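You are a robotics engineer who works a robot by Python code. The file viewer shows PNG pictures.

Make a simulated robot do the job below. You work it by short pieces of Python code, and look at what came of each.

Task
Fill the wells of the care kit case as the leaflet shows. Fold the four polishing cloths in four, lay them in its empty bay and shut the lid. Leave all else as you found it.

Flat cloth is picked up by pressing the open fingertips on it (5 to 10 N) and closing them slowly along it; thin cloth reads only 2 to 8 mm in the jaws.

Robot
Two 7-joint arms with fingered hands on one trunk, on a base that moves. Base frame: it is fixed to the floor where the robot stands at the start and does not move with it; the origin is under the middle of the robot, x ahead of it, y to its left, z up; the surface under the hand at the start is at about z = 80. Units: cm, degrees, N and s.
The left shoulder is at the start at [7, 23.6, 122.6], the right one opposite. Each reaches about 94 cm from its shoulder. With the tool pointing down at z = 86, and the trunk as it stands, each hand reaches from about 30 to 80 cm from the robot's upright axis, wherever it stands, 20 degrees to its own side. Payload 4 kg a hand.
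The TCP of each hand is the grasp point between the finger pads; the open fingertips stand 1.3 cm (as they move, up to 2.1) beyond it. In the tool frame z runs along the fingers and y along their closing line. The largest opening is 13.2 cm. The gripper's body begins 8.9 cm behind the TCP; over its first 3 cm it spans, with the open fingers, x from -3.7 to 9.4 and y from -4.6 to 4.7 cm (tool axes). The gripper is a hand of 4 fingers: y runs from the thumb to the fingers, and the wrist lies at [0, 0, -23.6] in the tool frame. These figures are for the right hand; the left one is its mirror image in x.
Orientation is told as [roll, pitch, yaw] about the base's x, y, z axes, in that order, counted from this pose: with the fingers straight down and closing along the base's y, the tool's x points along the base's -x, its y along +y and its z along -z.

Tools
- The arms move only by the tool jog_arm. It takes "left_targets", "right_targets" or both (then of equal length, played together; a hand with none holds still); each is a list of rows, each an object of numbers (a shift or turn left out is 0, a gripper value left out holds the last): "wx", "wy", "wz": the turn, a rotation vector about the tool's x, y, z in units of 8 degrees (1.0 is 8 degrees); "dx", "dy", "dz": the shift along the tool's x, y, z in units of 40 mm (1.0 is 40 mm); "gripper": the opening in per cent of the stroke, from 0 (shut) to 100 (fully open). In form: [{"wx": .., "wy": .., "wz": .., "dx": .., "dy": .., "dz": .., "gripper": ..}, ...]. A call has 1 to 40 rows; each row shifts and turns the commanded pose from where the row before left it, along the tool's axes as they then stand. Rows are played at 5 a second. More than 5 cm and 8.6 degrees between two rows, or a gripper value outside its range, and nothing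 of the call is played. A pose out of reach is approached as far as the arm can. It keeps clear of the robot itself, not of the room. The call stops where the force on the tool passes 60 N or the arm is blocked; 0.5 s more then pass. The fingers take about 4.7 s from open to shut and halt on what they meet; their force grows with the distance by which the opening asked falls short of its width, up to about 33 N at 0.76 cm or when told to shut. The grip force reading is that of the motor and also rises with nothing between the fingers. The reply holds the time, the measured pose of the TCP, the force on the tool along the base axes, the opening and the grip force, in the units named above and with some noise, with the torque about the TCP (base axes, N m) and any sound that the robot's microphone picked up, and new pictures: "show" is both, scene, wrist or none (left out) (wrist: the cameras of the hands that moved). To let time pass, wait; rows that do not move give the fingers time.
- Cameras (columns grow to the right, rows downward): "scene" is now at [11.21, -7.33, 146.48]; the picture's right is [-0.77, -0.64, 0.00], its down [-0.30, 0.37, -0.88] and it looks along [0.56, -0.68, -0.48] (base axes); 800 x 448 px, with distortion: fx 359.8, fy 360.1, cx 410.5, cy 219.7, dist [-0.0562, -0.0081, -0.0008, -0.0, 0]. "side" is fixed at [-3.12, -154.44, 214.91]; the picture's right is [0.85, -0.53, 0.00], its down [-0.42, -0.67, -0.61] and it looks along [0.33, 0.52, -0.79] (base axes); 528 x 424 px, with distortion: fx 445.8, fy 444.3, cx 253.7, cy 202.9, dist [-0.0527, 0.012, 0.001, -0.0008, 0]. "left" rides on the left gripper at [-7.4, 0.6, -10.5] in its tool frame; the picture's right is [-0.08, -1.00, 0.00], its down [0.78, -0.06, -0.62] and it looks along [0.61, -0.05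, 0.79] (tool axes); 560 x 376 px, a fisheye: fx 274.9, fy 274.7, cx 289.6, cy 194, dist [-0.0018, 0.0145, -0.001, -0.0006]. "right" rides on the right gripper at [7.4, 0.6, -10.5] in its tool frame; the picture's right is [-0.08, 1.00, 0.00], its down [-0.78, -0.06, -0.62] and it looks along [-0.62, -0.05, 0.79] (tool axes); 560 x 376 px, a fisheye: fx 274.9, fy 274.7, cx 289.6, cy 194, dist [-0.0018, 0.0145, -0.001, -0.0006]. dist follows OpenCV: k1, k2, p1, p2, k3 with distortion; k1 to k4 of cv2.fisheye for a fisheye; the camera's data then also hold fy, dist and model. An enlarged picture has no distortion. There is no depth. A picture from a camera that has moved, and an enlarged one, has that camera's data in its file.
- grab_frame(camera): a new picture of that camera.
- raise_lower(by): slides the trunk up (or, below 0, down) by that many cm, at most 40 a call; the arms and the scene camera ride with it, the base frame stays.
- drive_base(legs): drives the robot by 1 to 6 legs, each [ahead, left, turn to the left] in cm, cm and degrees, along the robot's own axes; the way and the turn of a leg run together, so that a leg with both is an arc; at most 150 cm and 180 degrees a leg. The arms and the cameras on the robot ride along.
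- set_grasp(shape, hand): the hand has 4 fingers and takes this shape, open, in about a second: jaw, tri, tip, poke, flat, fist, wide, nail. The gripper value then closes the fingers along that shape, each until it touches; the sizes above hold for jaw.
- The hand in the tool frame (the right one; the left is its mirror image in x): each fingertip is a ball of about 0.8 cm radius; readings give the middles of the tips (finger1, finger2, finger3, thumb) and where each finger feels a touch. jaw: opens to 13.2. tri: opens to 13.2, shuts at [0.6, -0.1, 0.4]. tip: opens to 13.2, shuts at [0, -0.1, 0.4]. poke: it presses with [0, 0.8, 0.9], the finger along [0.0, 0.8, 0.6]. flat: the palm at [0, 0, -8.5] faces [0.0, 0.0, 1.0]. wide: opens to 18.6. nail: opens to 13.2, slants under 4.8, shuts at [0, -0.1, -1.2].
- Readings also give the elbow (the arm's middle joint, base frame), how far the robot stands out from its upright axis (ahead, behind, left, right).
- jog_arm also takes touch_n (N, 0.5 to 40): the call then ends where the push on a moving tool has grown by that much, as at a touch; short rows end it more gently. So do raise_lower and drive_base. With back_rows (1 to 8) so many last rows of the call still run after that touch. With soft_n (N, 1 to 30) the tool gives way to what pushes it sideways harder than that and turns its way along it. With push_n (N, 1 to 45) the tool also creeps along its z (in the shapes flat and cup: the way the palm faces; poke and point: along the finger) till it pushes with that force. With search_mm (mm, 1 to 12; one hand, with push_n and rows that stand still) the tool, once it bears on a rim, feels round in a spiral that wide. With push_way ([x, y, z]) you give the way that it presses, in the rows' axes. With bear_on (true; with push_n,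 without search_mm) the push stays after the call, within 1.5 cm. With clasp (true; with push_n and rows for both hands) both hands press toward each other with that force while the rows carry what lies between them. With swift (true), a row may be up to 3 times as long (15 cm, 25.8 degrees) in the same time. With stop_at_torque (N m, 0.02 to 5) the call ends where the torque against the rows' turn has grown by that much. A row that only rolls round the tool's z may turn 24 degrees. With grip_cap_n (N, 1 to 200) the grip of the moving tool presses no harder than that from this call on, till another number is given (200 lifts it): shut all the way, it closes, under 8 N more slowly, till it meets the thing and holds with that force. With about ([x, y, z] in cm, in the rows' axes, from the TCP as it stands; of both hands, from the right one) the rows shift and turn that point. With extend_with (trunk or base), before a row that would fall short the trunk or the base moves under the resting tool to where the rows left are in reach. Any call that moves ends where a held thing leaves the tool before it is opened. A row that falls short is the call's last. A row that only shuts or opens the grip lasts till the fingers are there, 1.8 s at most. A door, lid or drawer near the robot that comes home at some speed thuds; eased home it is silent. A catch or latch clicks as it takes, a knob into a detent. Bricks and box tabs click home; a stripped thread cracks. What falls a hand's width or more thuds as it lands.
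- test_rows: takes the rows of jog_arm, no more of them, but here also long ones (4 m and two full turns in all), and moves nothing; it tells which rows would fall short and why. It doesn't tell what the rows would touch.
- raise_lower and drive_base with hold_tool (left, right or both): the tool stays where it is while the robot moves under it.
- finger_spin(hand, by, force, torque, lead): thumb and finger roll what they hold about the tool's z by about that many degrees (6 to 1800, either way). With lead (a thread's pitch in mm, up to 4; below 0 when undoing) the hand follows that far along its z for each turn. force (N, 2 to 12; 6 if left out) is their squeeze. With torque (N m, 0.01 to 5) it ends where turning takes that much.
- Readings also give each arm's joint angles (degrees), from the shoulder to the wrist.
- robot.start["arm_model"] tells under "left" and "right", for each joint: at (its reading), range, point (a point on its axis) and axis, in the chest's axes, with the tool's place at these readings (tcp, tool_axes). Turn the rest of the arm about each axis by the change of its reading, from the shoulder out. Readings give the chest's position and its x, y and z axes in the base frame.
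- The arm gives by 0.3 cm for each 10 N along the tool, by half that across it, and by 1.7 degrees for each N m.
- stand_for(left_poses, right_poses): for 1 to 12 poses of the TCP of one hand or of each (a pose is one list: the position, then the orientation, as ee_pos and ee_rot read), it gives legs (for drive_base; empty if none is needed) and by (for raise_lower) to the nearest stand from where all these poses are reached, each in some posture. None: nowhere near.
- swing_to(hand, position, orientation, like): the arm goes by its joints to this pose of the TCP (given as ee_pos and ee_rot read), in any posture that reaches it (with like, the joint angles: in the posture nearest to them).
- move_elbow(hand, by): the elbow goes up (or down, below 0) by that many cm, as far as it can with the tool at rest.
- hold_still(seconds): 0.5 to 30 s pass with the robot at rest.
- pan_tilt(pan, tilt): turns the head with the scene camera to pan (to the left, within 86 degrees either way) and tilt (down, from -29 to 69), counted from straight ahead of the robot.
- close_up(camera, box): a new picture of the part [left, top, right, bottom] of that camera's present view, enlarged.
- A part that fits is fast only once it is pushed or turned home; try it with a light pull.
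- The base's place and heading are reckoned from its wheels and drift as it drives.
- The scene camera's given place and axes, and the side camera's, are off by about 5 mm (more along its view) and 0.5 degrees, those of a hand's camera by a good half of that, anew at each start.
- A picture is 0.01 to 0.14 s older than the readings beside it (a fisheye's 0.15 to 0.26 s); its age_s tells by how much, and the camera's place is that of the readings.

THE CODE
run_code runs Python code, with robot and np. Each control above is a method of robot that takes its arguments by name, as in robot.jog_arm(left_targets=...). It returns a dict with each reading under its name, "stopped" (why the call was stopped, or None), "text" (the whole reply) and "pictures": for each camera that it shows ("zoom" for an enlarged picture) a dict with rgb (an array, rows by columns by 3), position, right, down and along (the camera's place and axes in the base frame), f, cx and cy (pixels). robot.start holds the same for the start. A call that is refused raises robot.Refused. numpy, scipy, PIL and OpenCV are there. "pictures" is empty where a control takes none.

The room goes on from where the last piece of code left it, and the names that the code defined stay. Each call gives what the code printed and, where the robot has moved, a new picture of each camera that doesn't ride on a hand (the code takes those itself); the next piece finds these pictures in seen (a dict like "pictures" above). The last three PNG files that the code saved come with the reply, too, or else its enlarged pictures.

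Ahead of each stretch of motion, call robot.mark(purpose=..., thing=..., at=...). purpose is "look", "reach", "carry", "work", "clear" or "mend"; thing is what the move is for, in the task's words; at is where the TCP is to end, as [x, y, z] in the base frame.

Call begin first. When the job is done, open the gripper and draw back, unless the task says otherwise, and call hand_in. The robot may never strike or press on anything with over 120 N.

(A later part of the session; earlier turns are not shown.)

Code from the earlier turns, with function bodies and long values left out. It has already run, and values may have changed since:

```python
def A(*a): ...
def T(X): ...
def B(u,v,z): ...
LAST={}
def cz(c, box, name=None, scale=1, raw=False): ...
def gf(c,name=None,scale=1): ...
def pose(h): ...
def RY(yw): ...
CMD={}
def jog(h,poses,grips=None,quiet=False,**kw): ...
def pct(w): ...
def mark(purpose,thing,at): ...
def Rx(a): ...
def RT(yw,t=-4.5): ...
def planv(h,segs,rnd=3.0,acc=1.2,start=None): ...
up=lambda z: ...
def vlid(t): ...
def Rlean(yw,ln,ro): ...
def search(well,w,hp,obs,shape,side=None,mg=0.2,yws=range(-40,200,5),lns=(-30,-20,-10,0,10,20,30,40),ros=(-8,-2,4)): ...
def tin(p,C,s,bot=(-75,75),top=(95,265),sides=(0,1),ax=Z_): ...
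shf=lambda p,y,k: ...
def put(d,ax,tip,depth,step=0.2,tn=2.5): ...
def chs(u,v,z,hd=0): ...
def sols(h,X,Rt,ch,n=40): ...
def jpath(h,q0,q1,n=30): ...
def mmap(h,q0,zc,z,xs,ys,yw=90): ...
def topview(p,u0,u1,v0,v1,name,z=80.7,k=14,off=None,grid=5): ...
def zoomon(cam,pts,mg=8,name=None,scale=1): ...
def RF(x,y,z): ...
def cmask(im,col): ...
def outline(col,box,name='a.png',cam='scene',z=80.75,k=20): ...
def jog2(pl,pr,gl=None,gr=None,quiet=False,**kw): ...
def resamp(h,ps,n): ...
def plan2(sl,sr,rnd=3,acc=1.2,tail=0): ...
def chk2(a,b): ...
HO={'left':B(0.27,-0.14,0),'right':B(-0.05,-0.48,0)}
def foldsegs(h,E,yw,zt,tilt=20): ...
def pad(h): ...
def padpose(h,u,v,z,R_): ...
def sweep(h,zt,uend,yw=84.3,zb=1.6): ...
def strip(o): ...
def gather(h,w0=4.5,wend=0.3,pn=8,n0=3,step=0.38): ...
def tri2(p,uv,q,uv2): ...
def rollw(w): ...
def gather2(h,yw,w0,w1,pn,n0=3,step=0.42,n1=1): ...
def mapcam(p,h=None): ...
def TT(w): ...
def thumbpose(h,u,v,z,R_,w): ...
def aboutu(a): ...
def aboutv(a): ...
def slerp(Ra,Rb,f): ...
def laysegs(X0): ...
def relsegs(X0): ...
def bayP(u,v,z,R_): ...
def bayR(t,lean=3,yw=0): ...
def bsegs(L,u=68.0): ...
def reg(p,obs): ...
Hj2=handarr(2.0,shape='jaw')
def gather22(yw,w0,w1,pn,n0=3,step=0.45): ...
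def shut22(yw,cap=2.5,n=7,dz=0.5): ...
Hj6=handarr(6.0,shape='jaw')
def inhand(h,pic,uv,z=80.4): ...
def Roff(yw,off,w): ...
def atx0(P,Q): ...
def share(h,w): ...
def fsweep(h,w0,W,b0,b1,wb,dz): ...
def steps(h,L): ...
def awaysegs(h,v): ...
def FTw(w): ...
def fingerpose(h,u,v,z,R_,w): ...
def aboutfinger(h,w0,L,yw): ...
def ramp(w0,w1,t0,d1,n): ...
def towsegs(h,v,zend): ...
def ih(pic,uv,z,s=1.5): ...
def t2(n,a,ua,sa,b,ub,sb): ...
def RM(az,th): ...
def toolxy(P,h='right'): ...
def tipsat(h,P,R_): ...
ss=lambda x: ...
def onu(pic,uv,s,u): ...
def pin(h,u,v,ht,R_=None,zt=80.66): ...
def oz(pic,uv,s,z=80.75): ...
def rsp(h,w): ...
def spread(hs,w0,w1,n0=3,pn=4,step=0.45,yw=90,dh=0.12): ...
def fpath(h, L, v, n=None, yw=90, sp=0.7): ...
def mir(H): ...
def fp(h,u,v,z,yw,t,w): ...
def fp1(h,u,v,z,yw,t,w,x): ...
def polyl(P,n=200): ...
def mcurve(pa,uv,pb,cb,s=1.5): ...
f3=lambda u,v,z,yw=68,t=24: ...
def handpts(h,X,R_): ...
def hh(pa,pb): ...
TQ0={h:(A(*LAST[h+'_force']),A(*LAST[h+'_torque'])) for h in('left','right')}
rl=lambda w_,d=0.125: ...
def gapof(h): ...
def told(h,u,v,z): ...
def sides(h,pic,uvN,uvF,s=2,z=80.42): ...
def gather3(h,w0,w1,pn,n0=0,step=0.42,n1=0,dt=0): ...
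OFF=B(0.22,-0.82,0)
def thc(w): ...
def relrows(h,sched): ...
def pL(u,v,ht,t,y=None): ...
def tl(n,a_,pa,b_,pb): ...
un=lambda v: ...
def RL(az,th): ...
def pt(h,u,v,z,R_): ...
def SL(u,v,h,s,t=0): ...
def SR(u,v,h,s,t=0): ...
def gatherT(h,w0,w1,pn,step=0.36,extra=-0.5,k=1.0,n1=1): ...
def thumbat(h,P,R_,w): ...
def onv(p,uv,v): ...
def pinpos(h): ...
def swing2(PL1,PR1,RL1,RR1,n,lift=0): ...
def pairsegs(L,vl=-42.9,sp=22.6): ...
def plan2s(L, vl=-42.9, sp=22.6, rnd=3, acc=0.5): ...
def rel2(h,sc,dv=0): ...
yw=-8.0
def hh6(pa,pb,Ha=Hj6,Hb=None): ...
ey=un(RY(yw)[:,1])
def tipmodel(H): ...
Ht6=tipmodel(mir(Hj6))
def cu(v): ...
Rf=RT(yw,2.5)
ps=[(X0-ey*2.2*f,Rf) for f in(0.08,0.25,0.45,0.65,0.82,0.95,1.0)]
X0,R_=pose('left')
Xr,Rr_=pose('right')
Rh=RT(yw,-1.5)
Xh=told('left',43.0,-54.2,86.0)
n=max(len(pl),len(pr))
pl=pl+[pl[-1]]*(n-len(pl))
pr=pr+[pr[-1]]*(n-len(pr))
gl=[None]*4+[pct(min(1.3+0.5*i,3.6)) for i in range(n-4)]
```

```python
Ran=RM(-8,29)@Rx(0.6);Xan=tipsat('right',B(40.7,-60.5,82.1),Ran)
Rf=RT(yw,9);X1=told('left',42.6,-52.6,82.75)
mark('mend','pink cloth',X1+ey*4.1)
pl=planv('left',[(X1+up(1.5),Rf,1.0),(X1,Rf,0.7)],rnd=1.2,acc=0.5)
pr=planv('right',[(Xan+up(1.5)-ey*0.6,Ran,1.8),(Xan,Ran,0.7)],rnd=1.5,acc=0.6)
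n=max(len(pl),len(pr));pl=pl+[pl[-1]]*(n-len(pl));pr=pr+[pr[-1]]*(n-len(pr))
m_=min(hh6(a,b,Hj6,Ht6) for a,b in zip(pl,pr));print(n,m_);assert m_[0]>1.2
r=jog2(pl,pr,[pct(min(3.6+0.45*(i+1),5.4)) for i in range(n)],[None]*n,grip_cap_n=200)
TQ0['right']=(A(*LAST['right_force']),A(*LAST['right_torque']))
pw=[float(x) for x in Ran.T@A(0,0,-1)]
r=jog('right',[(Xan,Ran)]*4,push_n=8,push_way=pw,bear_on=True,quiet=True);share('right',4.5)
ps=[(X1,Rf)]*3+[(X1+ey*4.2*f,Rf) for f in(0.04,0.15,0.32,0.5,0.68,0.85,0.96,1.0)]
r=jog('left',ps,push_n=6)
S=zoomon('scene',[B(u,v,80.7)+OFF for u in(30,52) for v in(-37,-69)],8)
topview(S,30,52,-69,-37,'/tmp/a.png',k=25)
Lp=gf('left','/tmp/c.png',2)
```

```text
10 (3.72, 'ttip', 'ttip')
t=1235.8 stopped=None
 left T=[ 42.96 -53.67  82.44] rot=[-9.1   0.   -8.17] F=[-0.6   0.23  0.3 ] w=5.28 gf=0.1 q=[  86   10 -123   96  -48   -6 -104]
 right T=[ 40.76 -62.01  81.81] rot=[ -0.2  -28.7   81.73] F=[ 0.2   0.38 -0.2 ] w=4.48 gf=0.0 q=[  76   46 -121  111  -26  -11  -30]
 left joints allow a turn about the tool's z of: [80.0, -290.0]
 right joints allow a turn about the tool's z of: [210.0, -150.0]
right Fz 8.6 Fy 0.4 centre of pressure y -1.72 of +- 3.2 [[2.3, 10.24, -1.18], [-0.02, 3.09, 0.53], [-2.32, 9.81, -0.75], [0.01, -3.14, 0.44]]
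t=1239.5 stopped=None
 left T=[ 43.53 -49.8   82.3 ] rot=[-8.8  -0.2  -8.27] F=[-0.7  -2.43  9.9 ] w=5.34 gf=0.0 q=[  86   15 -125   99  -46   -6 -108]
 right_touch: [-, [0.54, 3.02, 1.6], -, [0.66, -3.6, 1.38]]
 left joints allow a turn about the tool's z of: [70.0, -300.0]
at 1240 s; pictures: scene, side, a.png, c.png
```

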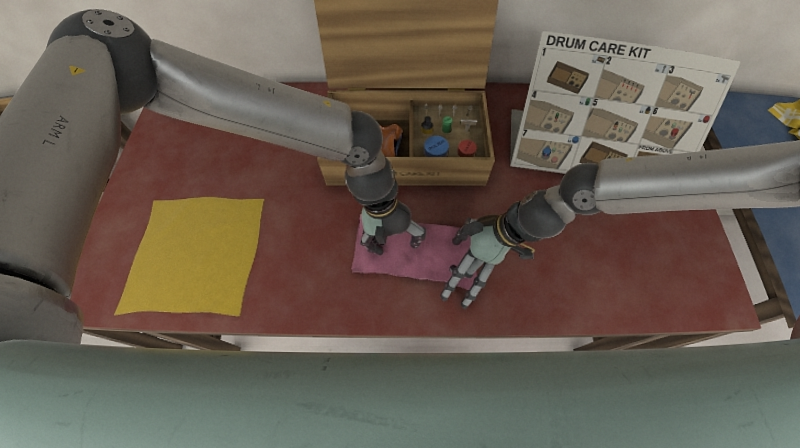

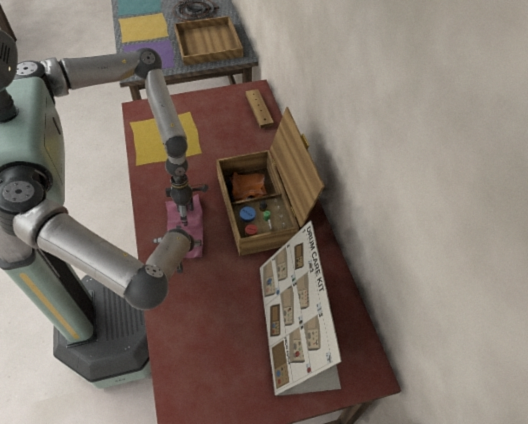

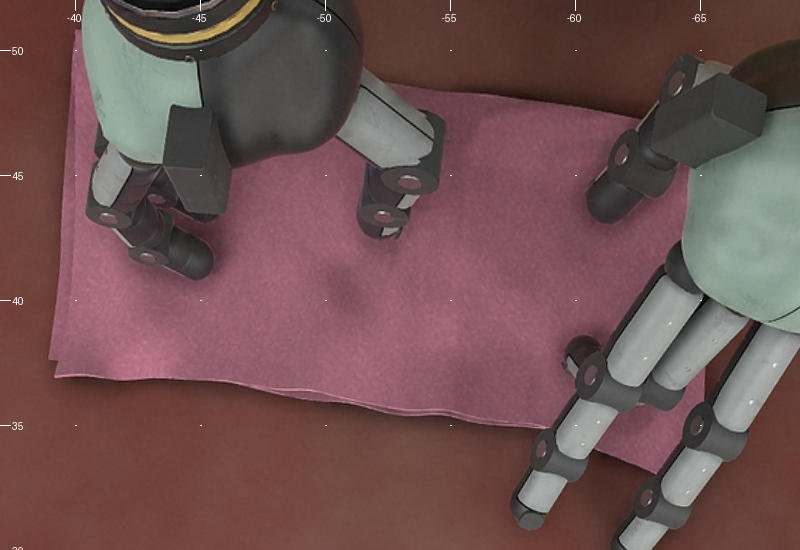

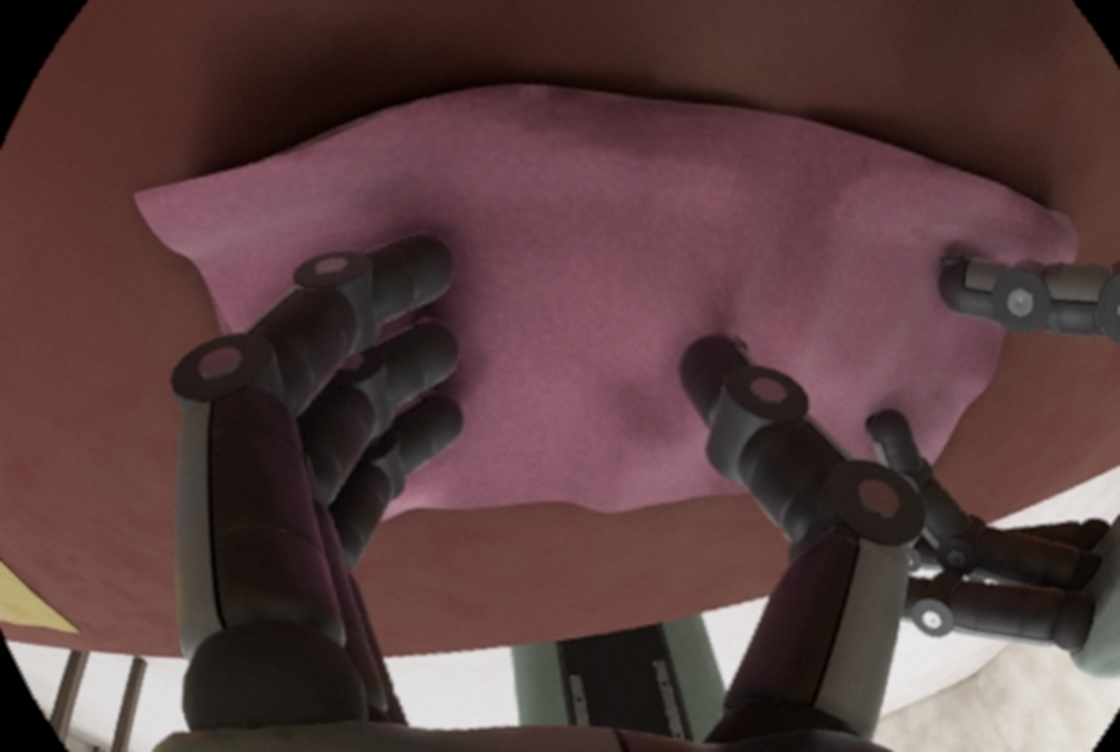

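```python
w0=5.35;Rc=RT(yw,rollw(w0)+0.15);Xc=told('left',43.3,-52.75,82.25)
X0,R_=pose('left');CMD.pop('left',None)
print(hh6((Xc-up(.4),Rc),pose('right'),Hj6,Ht6),hh6((Xc-up(.4)-ey*2.3,RT(yw,-5)),pose('right'),Hj2,Ht6))
mark('reach','pink cloth',Xc-up(.4))
ps=planv('left',[(X0+up(0.9)-ey*0.2,RT(yw,7),0.7),(Xc+up(0.8)+ey*0.4,RT(yw,0),1.3),(Xc,Rc,0.6)],rnd=1.0,acc=0.6)
r=jog('left',ps,quiet=True)
TQ0['left']=(A(*LAST['left_force']),A(*LAST['left_torque']));print(TQ0['left'])
mark('work','pink cloth',Xc-up(.4))
r=jog('left',[(Xc,Rc)]*5,push_n=7.5,bear_on=True)
share('left',w0);share('right',4.45)
S=zoomon('scene',[B(u,v,80.7)+OFF for u in(30,52) for v in(-37,-69)],8)
topview(S,30,52,-69,-37,'/tmp/a.png',k=25)
Lp=gf('left','/tmp/c.png',2)
```

```text
(2.82, 'tDIP', 'ttip') (1.4, 'tPIP', 'tDIP')
(array([-0.7,  0.3,  0.6]), array([-0.02, -0.13, -0.01]))
t=1242.9 stopped=None
 left T=[ 43.88 -53.48  81.79] rot=[ 0.4   0.2  -7.77] F=[-1.38  0.72  6.5 ] w=5.38 gf=0.1 q=[  86    2 -124   89  -56   -4 -100]
 right_touch: [-, -, -, [0.62, -3.54, 1.44]]
 left joints allow a turn about the tool's z of: [80.0, -290.0]
left Fz 5.9 Fy 0.6 centre of pressure y 1.58 of +- 3.6 [[-2.29, 3.51, 0.53], [-0.02, 3.5, 0.58], [2.31, 3.48, 0.54], [-0.01, -3.7, 0.43]]
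right Fz 7.9 Fy 0.3 centre of pressure y -2.03 of +- 3.2 [[2.3, 10.24, -1.18], [0.06, 3.09, 0.49], [-2.32, 9.81, -0.75], [0.0, -3.2, 0.27]]
at 1243 s; pictures: scene, side, a.png, c.png
```

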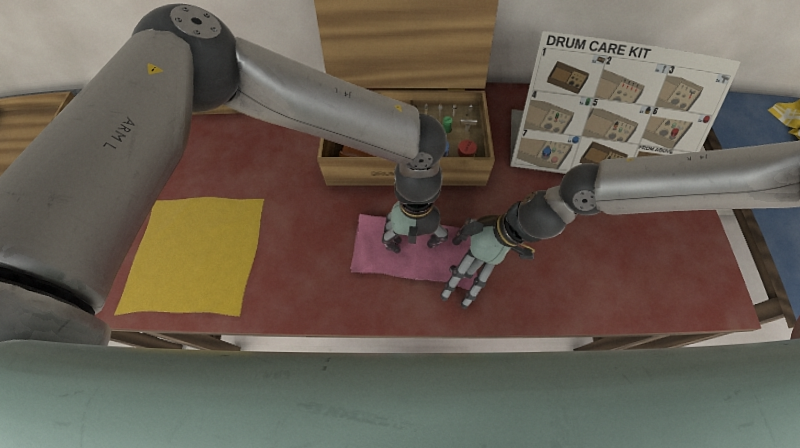

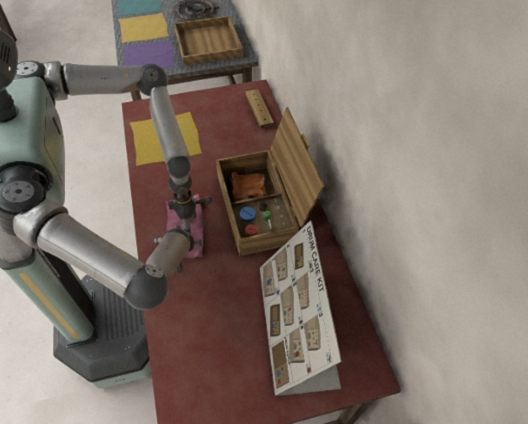

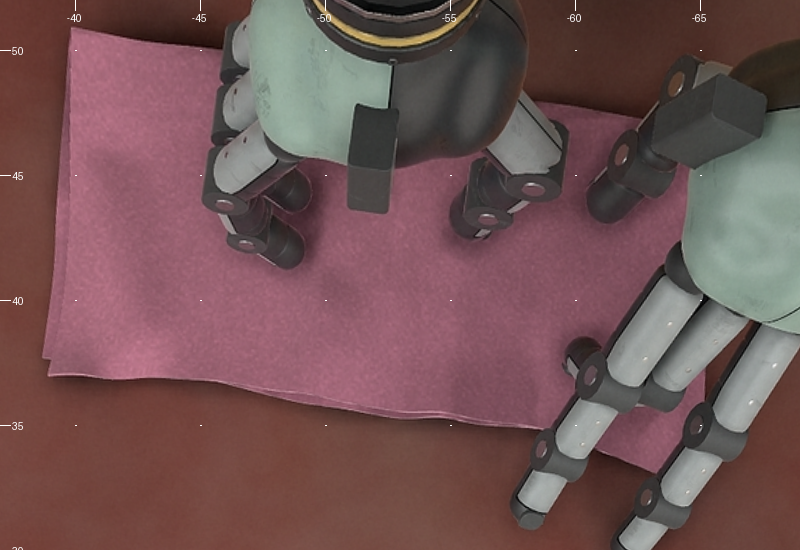

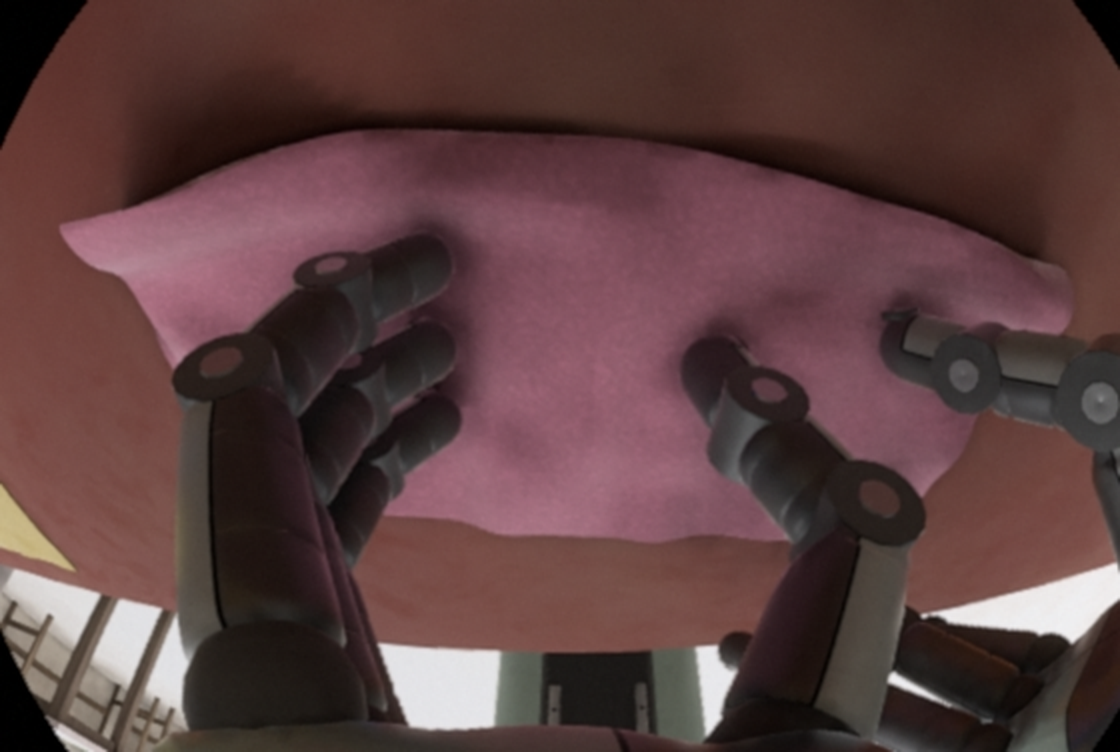

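```python
X0,R_=pose('left');CMD.pop('left',None)
Rc=R_@Rx(-1.15);Xc=X0-ey*0.62+up(0.25)
r=jog('left',[(X0+up(0.45),R_),(X0+up(0.55)-ey*0.45,Rc),(Xc,Rc)],quiet=True)
r=jog('left',[(Xc,Rc)]*4,push_n=7.5,bear_on=True)
share('left',w0);share('right',4.45)
print(hh6((pose('left')[0]-ey*2.25,RT(yw,-5)),pose('right'),Hj2,Ht6))
```

```text
t=1245.5 stopped=None
 left T=[ 43.77 -54.08  81.77] rot=[ 1.3   0.2  -7.77] F=[-0.71  1.24  7.1 ] w=5.41 gf=0.1 q=[  85    0 -124   88  -57   -3  -99]
 right_touch: [-, -, -, [0.56, -3.58, 1.44]]
 left joints allow a turn about the tool's z of: [80.0, -280.0]
left Fz 6.5 Fy 1.3 centre of pressure y -5.09 of +- 3.6 [[-2.29, 3.51, 0.53], [-0.02, 3.5, 0.58], [2.31, 3.48, 0.54], [0.02, -3.62, 0.3]]
right Fz 7.6 Fy 0.7 centre of pressure y -0.99 of +- 3.2 [[2.3, 10.24, -1.18], [0.09, 2.96, 0.54], [-2.32, 9.81, -0.75], [0.01, -3.32, 0.29]]
(1.19, 'tPIP', 'tDIP')
at 1245 s; pictures: scene, side
```

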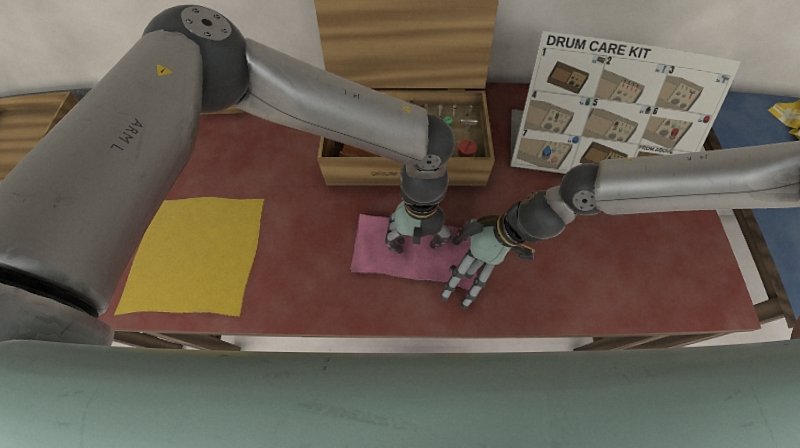

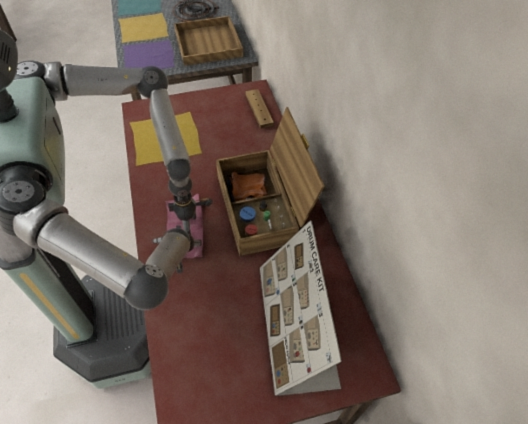

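```python
X0,R_=pose('left');CMD.pop('left',None);Rc=R_@Rx(0.85)
r=jog('left',[(X0,Rc)]*3,push_n=8,bear_on=True);y_=share('left',w0)
if y_>-1.8:
    r=gatherT('left',5.4,0.6,8,k=0.93,extra=0.0)
    print(LAST['left_fingertips'],gapof('left'));share('right',4.45)
    L2=cz('left',[200,40,420,290],'/tmp/c.png')
    S2=zoomon('scene',[B(u,v,80.7)+OFF for u in(33,46) for v in(-42,-64)],3,'/tmp/a.png')
    R2_=cz('right',[200,140,400,280],'/tmp/b.png')
```

```text
t=1246.5 stopped=None
 left T=[ 43.79 -54.1   81.77] rot=[ 0.6   0.1  -7.77] F=[-0.82  2.57  8.7 ] w=5.38 gf=0.0 q=[  85    0 -124   88  -57   -4 -100]
 right_touch: [-, [0.57, 2.94, 1.5], -, [0.56, -3.64, 1.42]]
 left joints allow a turn about the tool's z of: [80.0, -280.0]
left Fz 8.1 Fy 2.6 centre of pressure y -4.77 of +- 3.6 [[-2.29, 3.51, 0.53], [-0.02, 3.5, 0.58], [2.31, 3.48, 0.54], [-0.03, -3.52, 0.43]]
at 1247 s; pictures: scene, side
```

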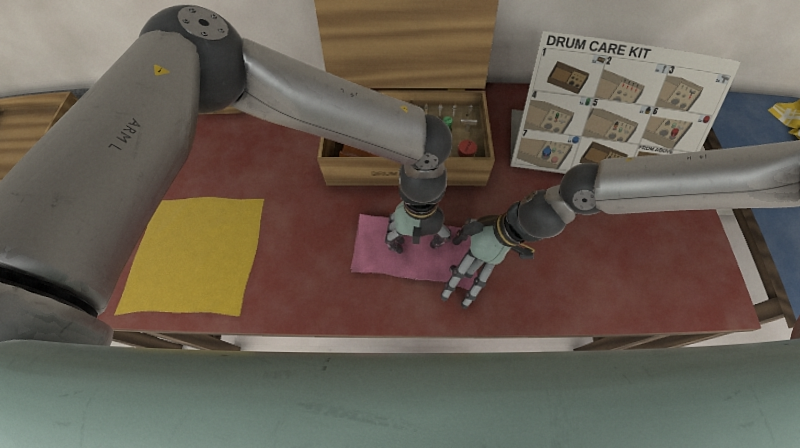

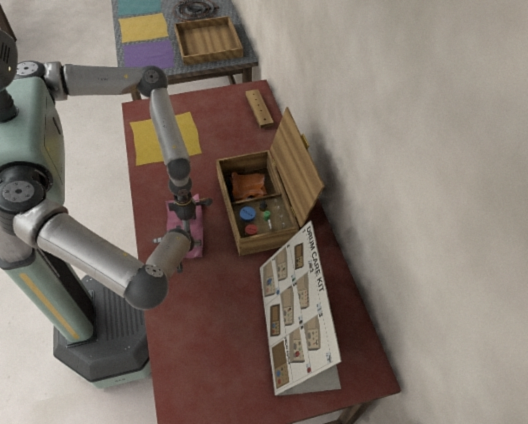

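```python
X0,R_=pose('left');CMD.pop('left',None);Rc=R_@Rx(0.9)
r=jog('left',[(X0,Rc)]*3,push_n=8,bear_on=True);y_=share('left',w0);print(LAST['left_torque'])
if y_>-1.8:
    r=gatherT('left',5.4,0.6,8,k=0.93,extra=0.0)
    print(LAST['left_fingertips'],gapof('left'));share('right',4.45)
    L2=cz('left',[200,40,420,290],'/tmp/c.png')
    S2=zoomon('scene',[B(u,v,80.7)+OFF for u in(33,46) for v in(-42,-64)],3,'/tmp/a.png')
    R2_=cz('right',[200,140,400,280],'/tmp/b.png')
```

```text
t=1247.7 stopped=None
 left T=[ 43.79 -54.11  81.76] rot=[ 0.    0.   -7.67] F=[-1.11  1.85  9.7 ] w=5.44 gf=0.1 q=[  85    1 -124   89  -56   -4 -100]
 right_touch: [-, -, -, [0.62, -3.62, 1.38]]
 left joints allow a turn about the tool's z of: [80.0, -290.0]
left Fz 9.1 Fy 1.7 centre of pressure y -0.7 of +- 3.6 [[-2.29, 3.51, 0.53], [-0.02, 3.5, 0.58], [2.31, 3.48, 0.54], [0.05, -3.63, 0.42]]
[-0.06, -0.12, 0.0]
t=1251.2 stopped=None
 left T=[ 43.51 -56.22  81.68] rot=[ 2.5   0.2  -7.67] F=[-0.4   2.92 11.3 ] w=0.61 gf=9.0 q=[  85   -4 -123   84  -59   -2  -98]
 right_touch: [-, [0.51, 2.96, 1.4], -, [0.53, -3.59, 1.38]]
 left joints allow a turn about the tool's z of: [90.0, -280.0]
[[-2.29, 0.4, 0.2], [0.02, 1.51, 0.57], [2.25, 0.44, 0.26], [0.0, -0.15, -0.07]] 0.18
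right Fz 7.9 Fy 0.2 centre of pressure y -0.83 of +- 3.2 [[2.3, 10.24, -1.18], [-0.08, 3.1, 0.56], [-2.32, 9.81, -0.75], [0.01, -3.28, 0.28]]
at 1252 s; pictures: scene, side, c.png, a.png, b.png
```

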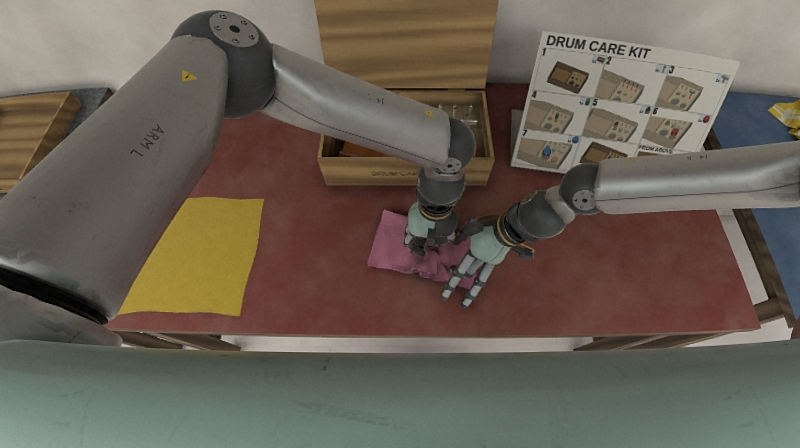

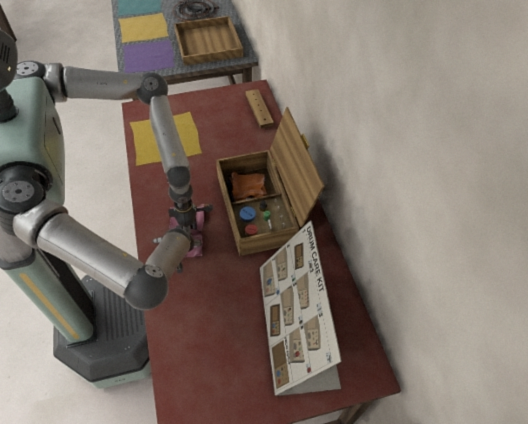

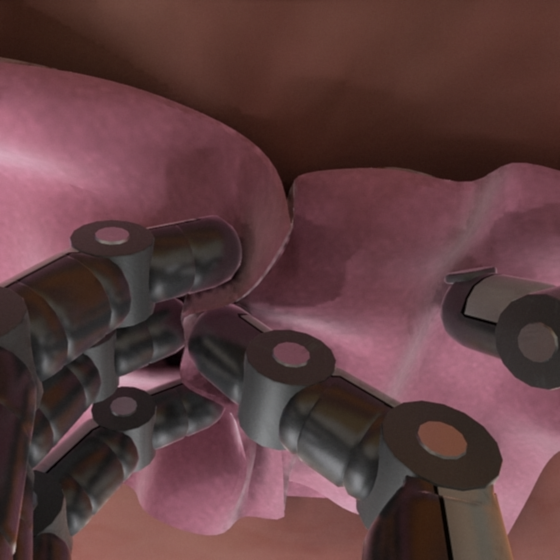

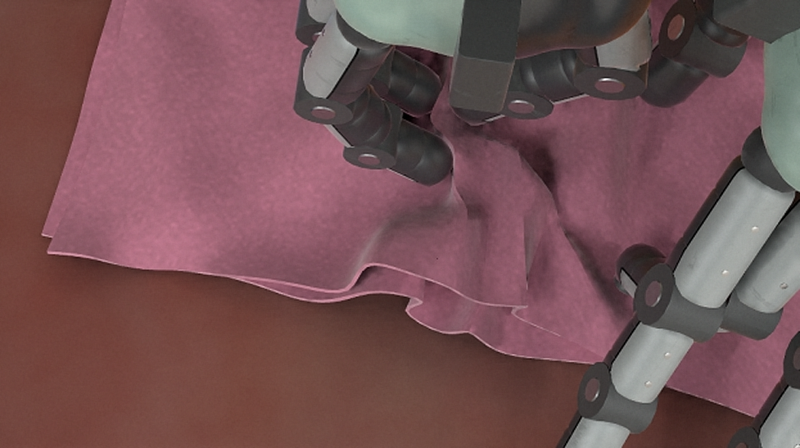

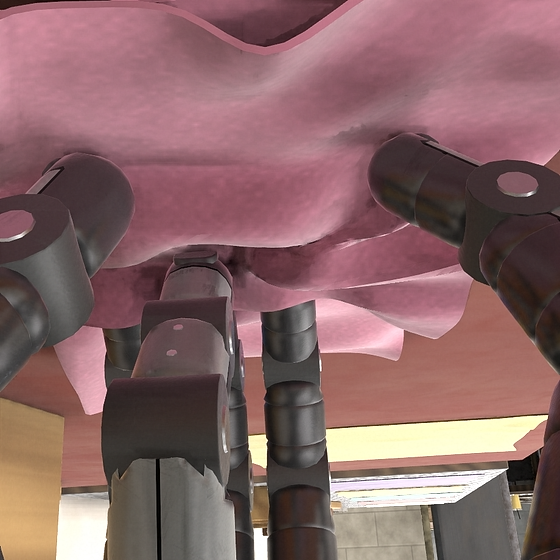

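```python
S=zoomon('scene',[B(u,v,80.7)+OFF for u in(30,53) for v in(-37,-69)],8)
topview(S,30,53,-69,-37,'/tmp/a.png',k=25)
Lp=gf('left','/tmp/c.png',2)
L2=cz('left',[235,135,335,225],'/tmp/b.png')
Xt,Rm=pose('left');Xt=Xt-OFF-HO['left']+up(.35)
for t_ in LAST['left_fingertips']: print(T(Xt+Rm@A(*t_)))
```

```text
[ 45.35 -55.16  81.84]
[ 43.2  -53.74  81.53]
[ 40.85 -54.51  81.8 ]
[ 43.   -55.41  82.09]
at 1252 s; pictures: a.png, c.png, b.png
```

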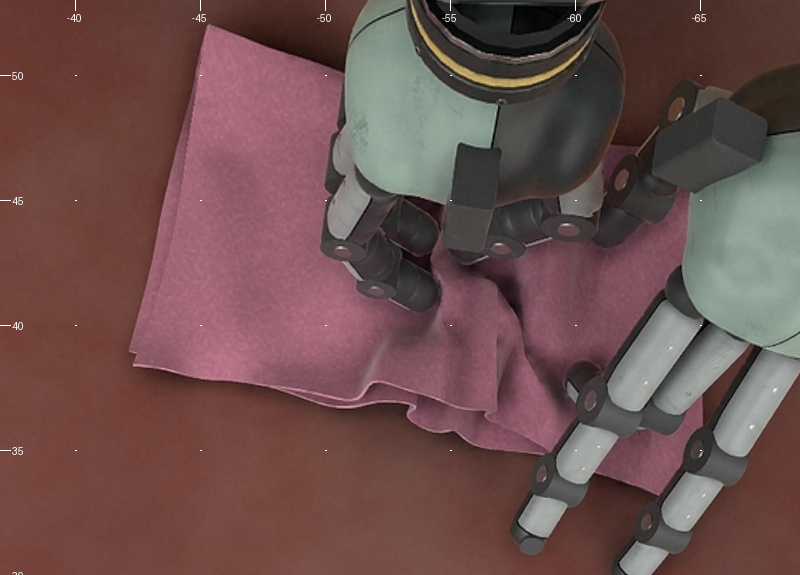

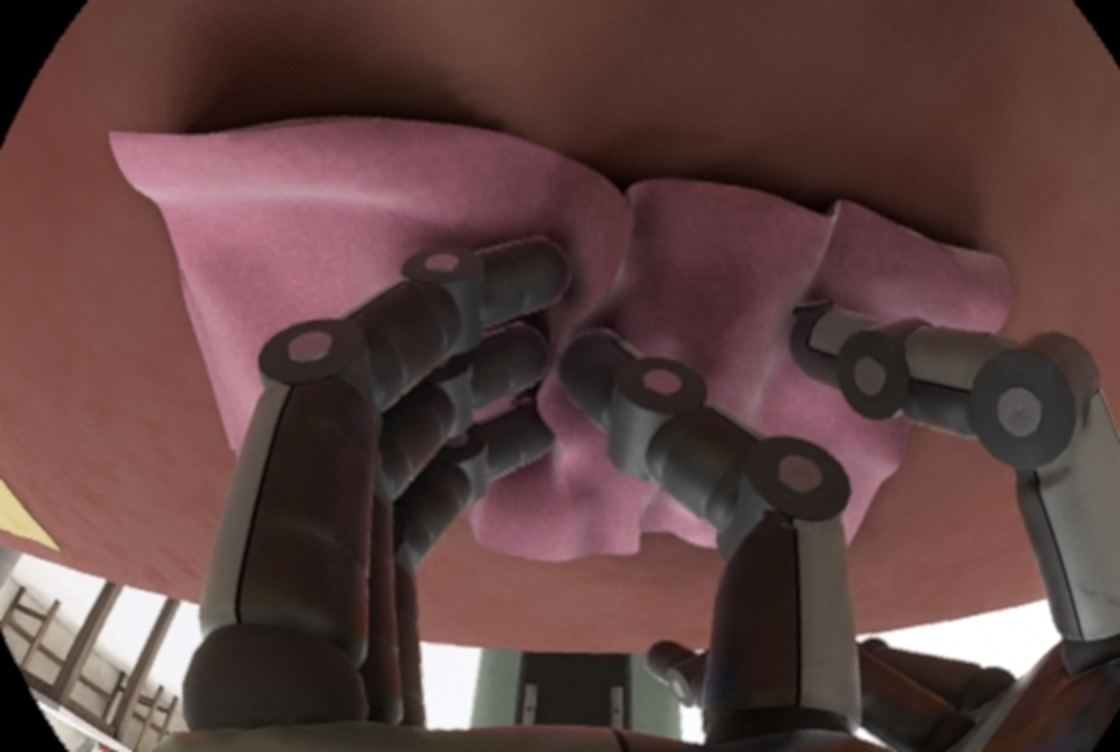

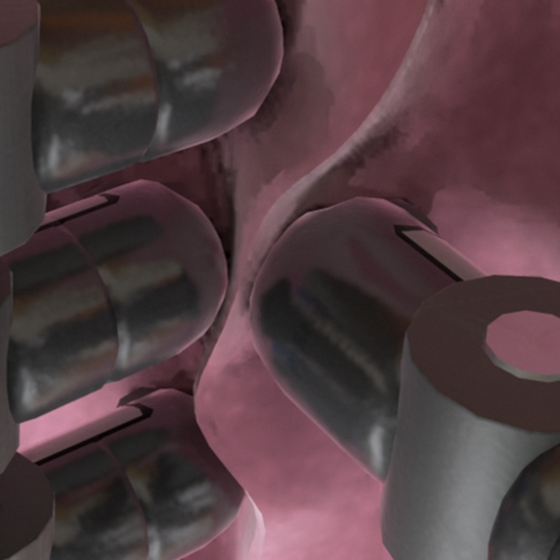

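```python
X0,R_=pose('left');CMD.pop('left',None);Xr,Rr_=pose('right');CMD.pop('right',None)
Rh=RT(-11,-1.0);Xh=told('left',44.6,-55.0,86.3)
mark('reach','pink cloth ridge',Xh-up(4))
pl=[(X0+up(0.4),R_),(X0+up(0.55)+ey*0.1,R_),(X0+up(0.7)+ey*0.3,R_)]
pl+=planv('left',[(X0+up(2.6)+ey*0.6,R_,0.8),(Xh,Rh,0.9)],rnd=1.2,acc=0.5,start=pl[-1])
pr=[(Xr,Rr_)]*2+planv('right',[(Xr+up(1.5)-ey*1.0,Rr_,0.8),(Xr+up(5.5)-ey*10,RM(-8,35),2.2)],rnd=1.5,acc=0.7,start=(Xr,Rr_))
n=max(len(pl),len(pr));pl=pl+[pl[-1]]*(n-len(pl));pr=pr+[pr[-1]]*(n-len(pr))
print(n,[hh6(a,b,Hj2,Ht6)[0] for a,b in zip(pl,pr)])
gl=[pct(min(1.1+0.3*i,3.6)) for i in range(n)]
r=jog2(pl,pr,gl,[None]*n,grip_cap_n=200)
S=zoomon('scene',[B(u,v,80.7)+OFF for u in(30,53) for v in(-37,-69)],8)
topview(S,30,53,-69,-37,'/tmp/a.png',k=25)
Lp=gf('left','/tmp/c.png',2)
Rr=gf('right','/tmp/b.png',2)
```

```text
12 [1.64, 1.8, 1.84, 1.98, 2.55, 3.46, 4.83, 6.39, 7.86, 9.03, 9.75, 10.06]
t=1255.1 stopped=None
 left T=[ 45.07 -56.04  85.94] rot=[  0.7    0.2  -10.97] F=[-0.79  0.17  0.5 ] w=3.42 gf=0.0 q=[  90   -1 -121   88  -60    0 -102]
 right T=[ 39.45 -71.91  86.74] rot=[  0.4  -35.    81.83] F=[ 0.7   0.43 -0.3 ] w=4.42 gf=0.0 q=[  81   67 -123  116  -27    3  -42]
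 left joints allow a turn about the tool's z of: [90.0, -280.0]
 right joints allow a turn about the tool's z of: [220.0, -130.0]
at 1255 s; pictures: scene, side, a.png, c.png, b.png
```

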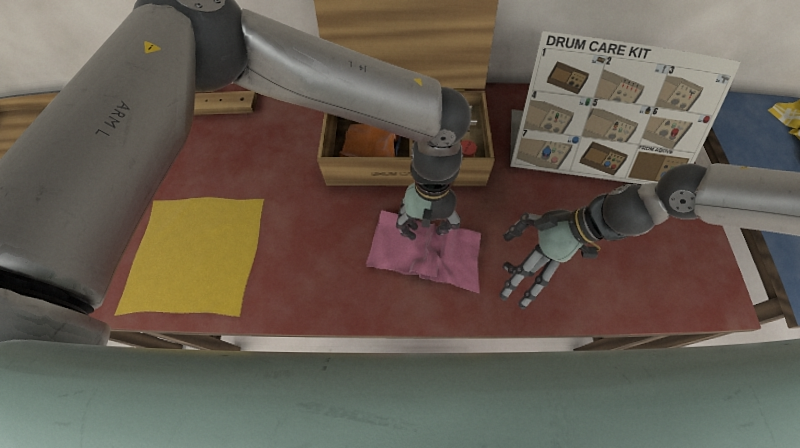

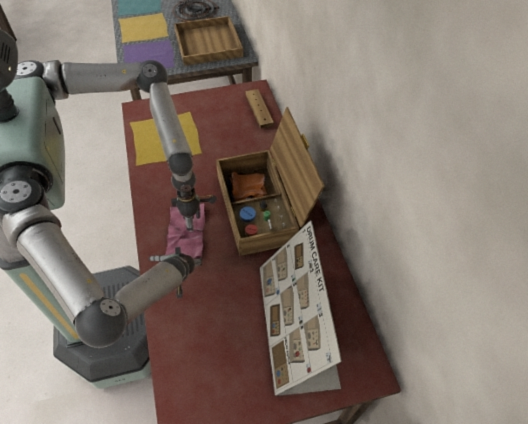

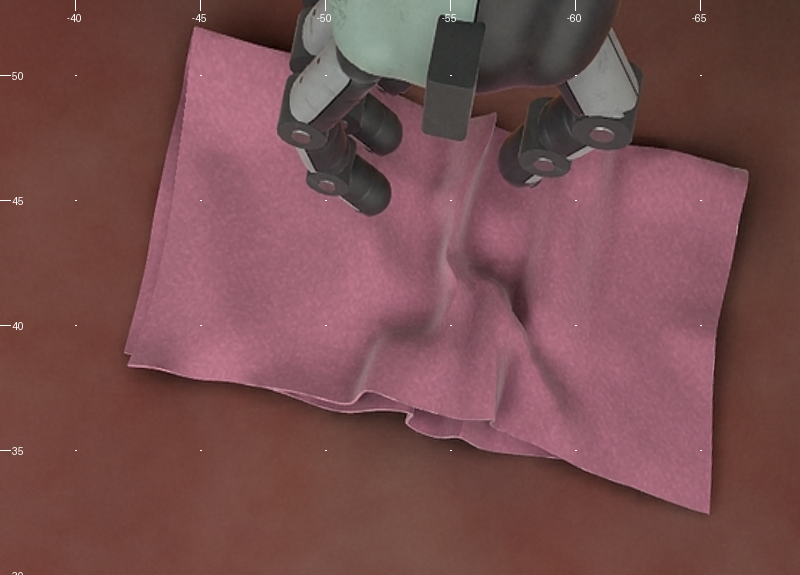

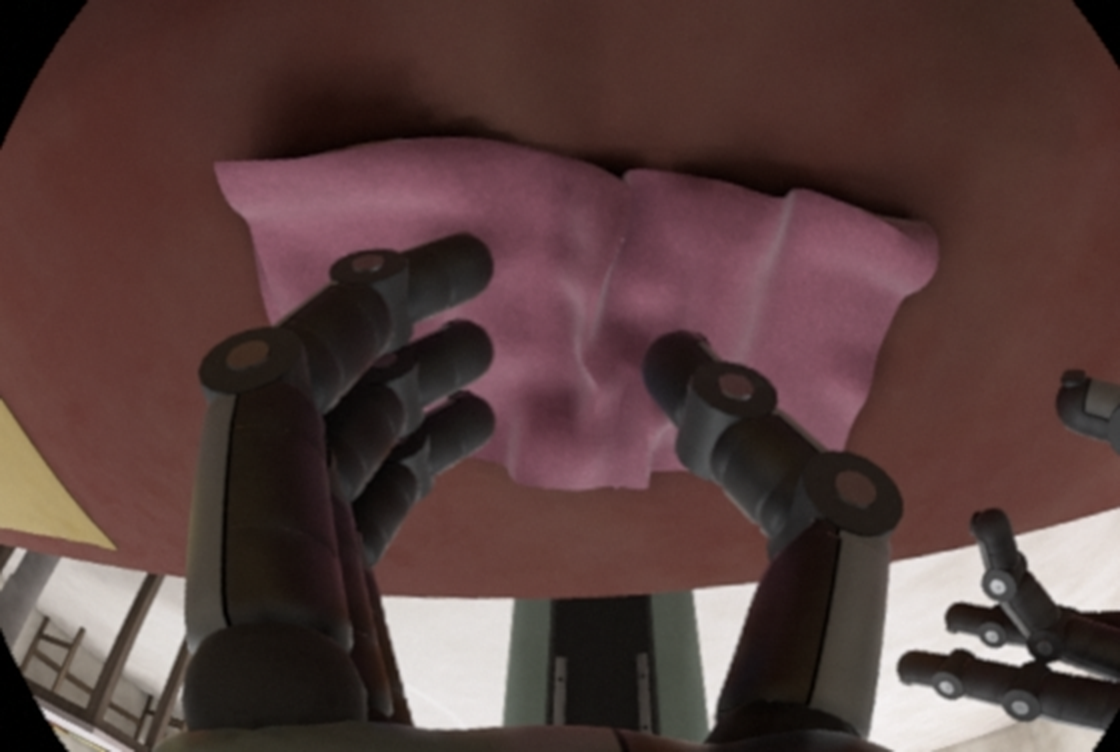

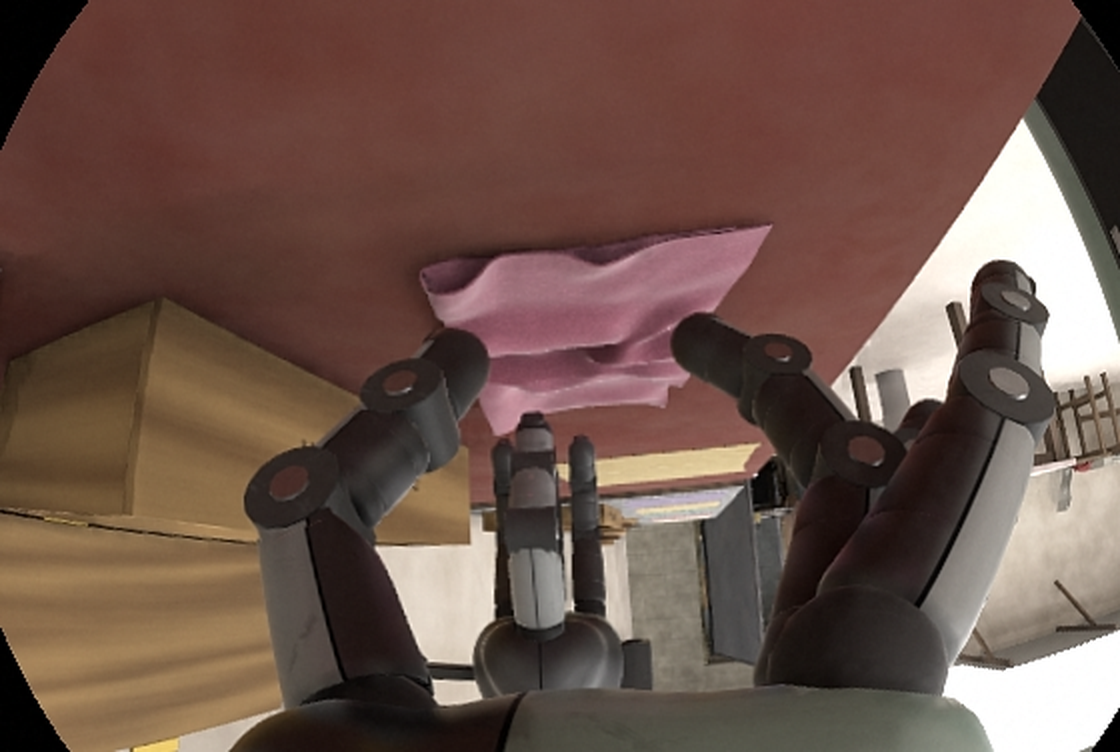

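```python
yw=-12.0;ey=un(RY(yw)[:,1]);w0=3.6
Rc=RT(yw,rollw(w0)+0.75);Xc=told('left',44.1,-55.25,82.2)
ps=planv('left',[(Xc+up(1.5),Rc,1.0),(Xc,Rc,0.6)],rnd=1.0,acc=0.5)
r=jog('left',ps,quiet=True)
TQ0['left']=(A(*LAST['left_force']),A(*LAST['left_torque']));print(TQ0['left'])
mark('work','pink cloth',Xc-up(.4))
r=jog('left',[(Xc,Rc)]*5,push_n=8,bear_on=True)
share('left',w0)
S=zoomon('scene',[B(u,v,80.7)+OFF for u in(30,53) for v in(-37,-69)],8)
topview(S,30,53,-69,-37,'/tmp/a.png',k=25)
Lp=gf('left','/tmp/c.png',2)
```

```text
(array([-0.8,  0.4,  1.1]), array([-0.06, -0.15, -0.01]))
t=1258.3 stopped=None
 left T=[ 44.58 -56.3   81.78] rot=[  0.5    0.1  -11.87] F=[-1.48  0.68  7.8 ] w=3.49 gf=0.1 q=[  85   -3 -124   84  -57   -2 -104]
 left joints allow a turn about the tool's z of: [80.0, -290.0]
left Fz 6.7 Fy 0.5 centre of pressure y 0.59 of +- 2.8 [[-2.31, 2.63, 0.55], [-0.01, 2.61, 0.47], [2.34, 2.64, 0.52], [0.03, -2.75, 0.41]]
at 1258 s; pictures: scene, side, a.png, c.png
```

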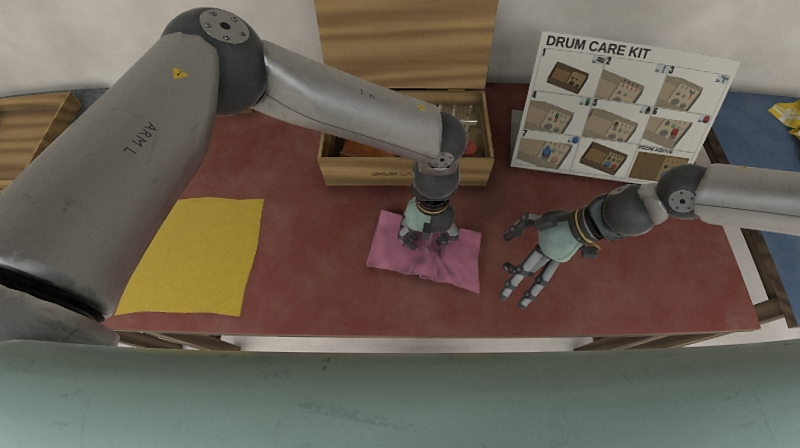

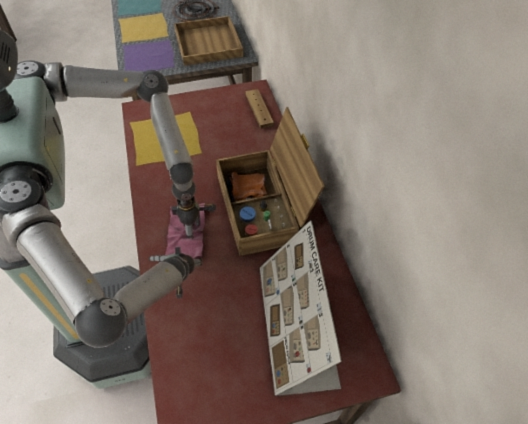

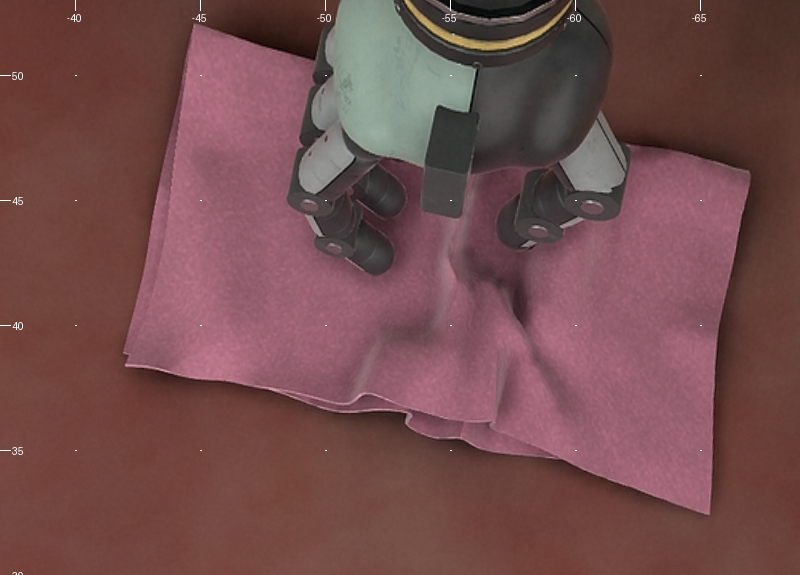

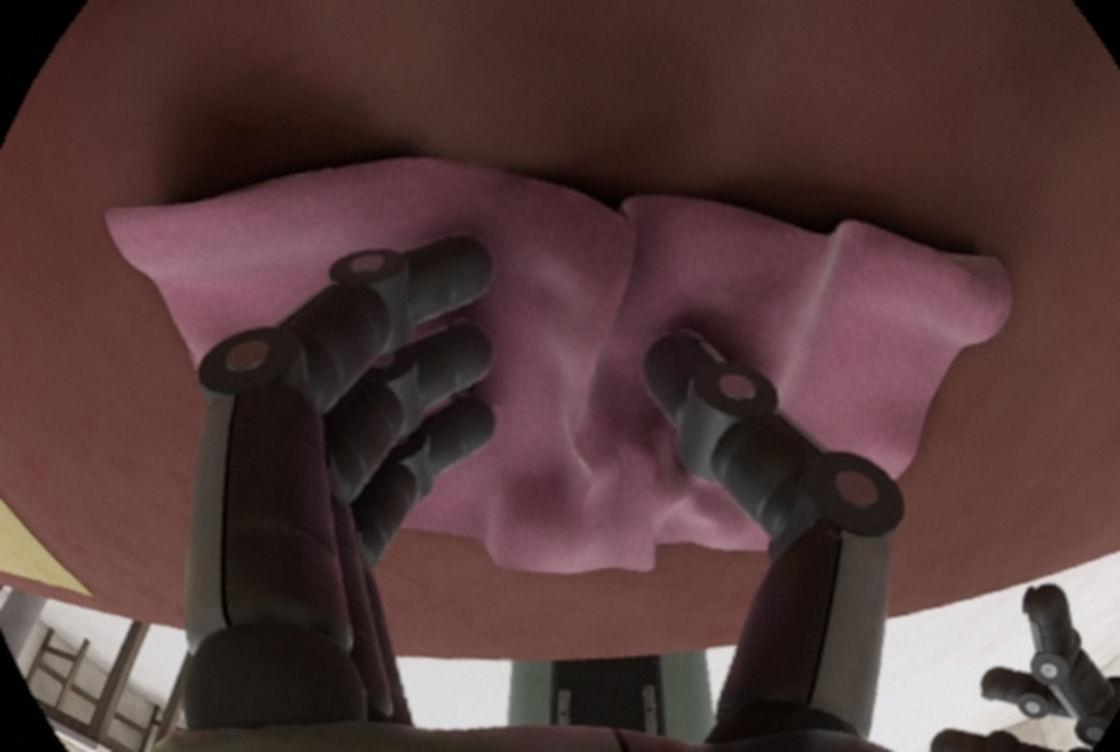

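```python
import inspect
p=gf('scene');z=zoomon('scene',[B(30,-38,80.7)+OFF,B(55,-38,80.7)+OFF,B(30,-70,80.7)+OFF,B(55,-70,80.7)+OFF],mg=10,name='a.png')
pl=gf('left','b.png',2);pr=gf('right','c.png',2)
print(T(pose('left')[0]),T(pose('right')[0]),LAST['left_width'],LAST['left_fingertips'])
```

```text
[ 44.58 -56.3   81.78] [ 39.42 -71.89  86.72] 3.49 [[-2.31, 2.63, 0.55], [-0.01, 2.61, 0.47], [2.34, 2.64, 0.52], [0.03, -2.75, 0.41]]
at 1258 s; pictures: a.png, b.png, c.png
```

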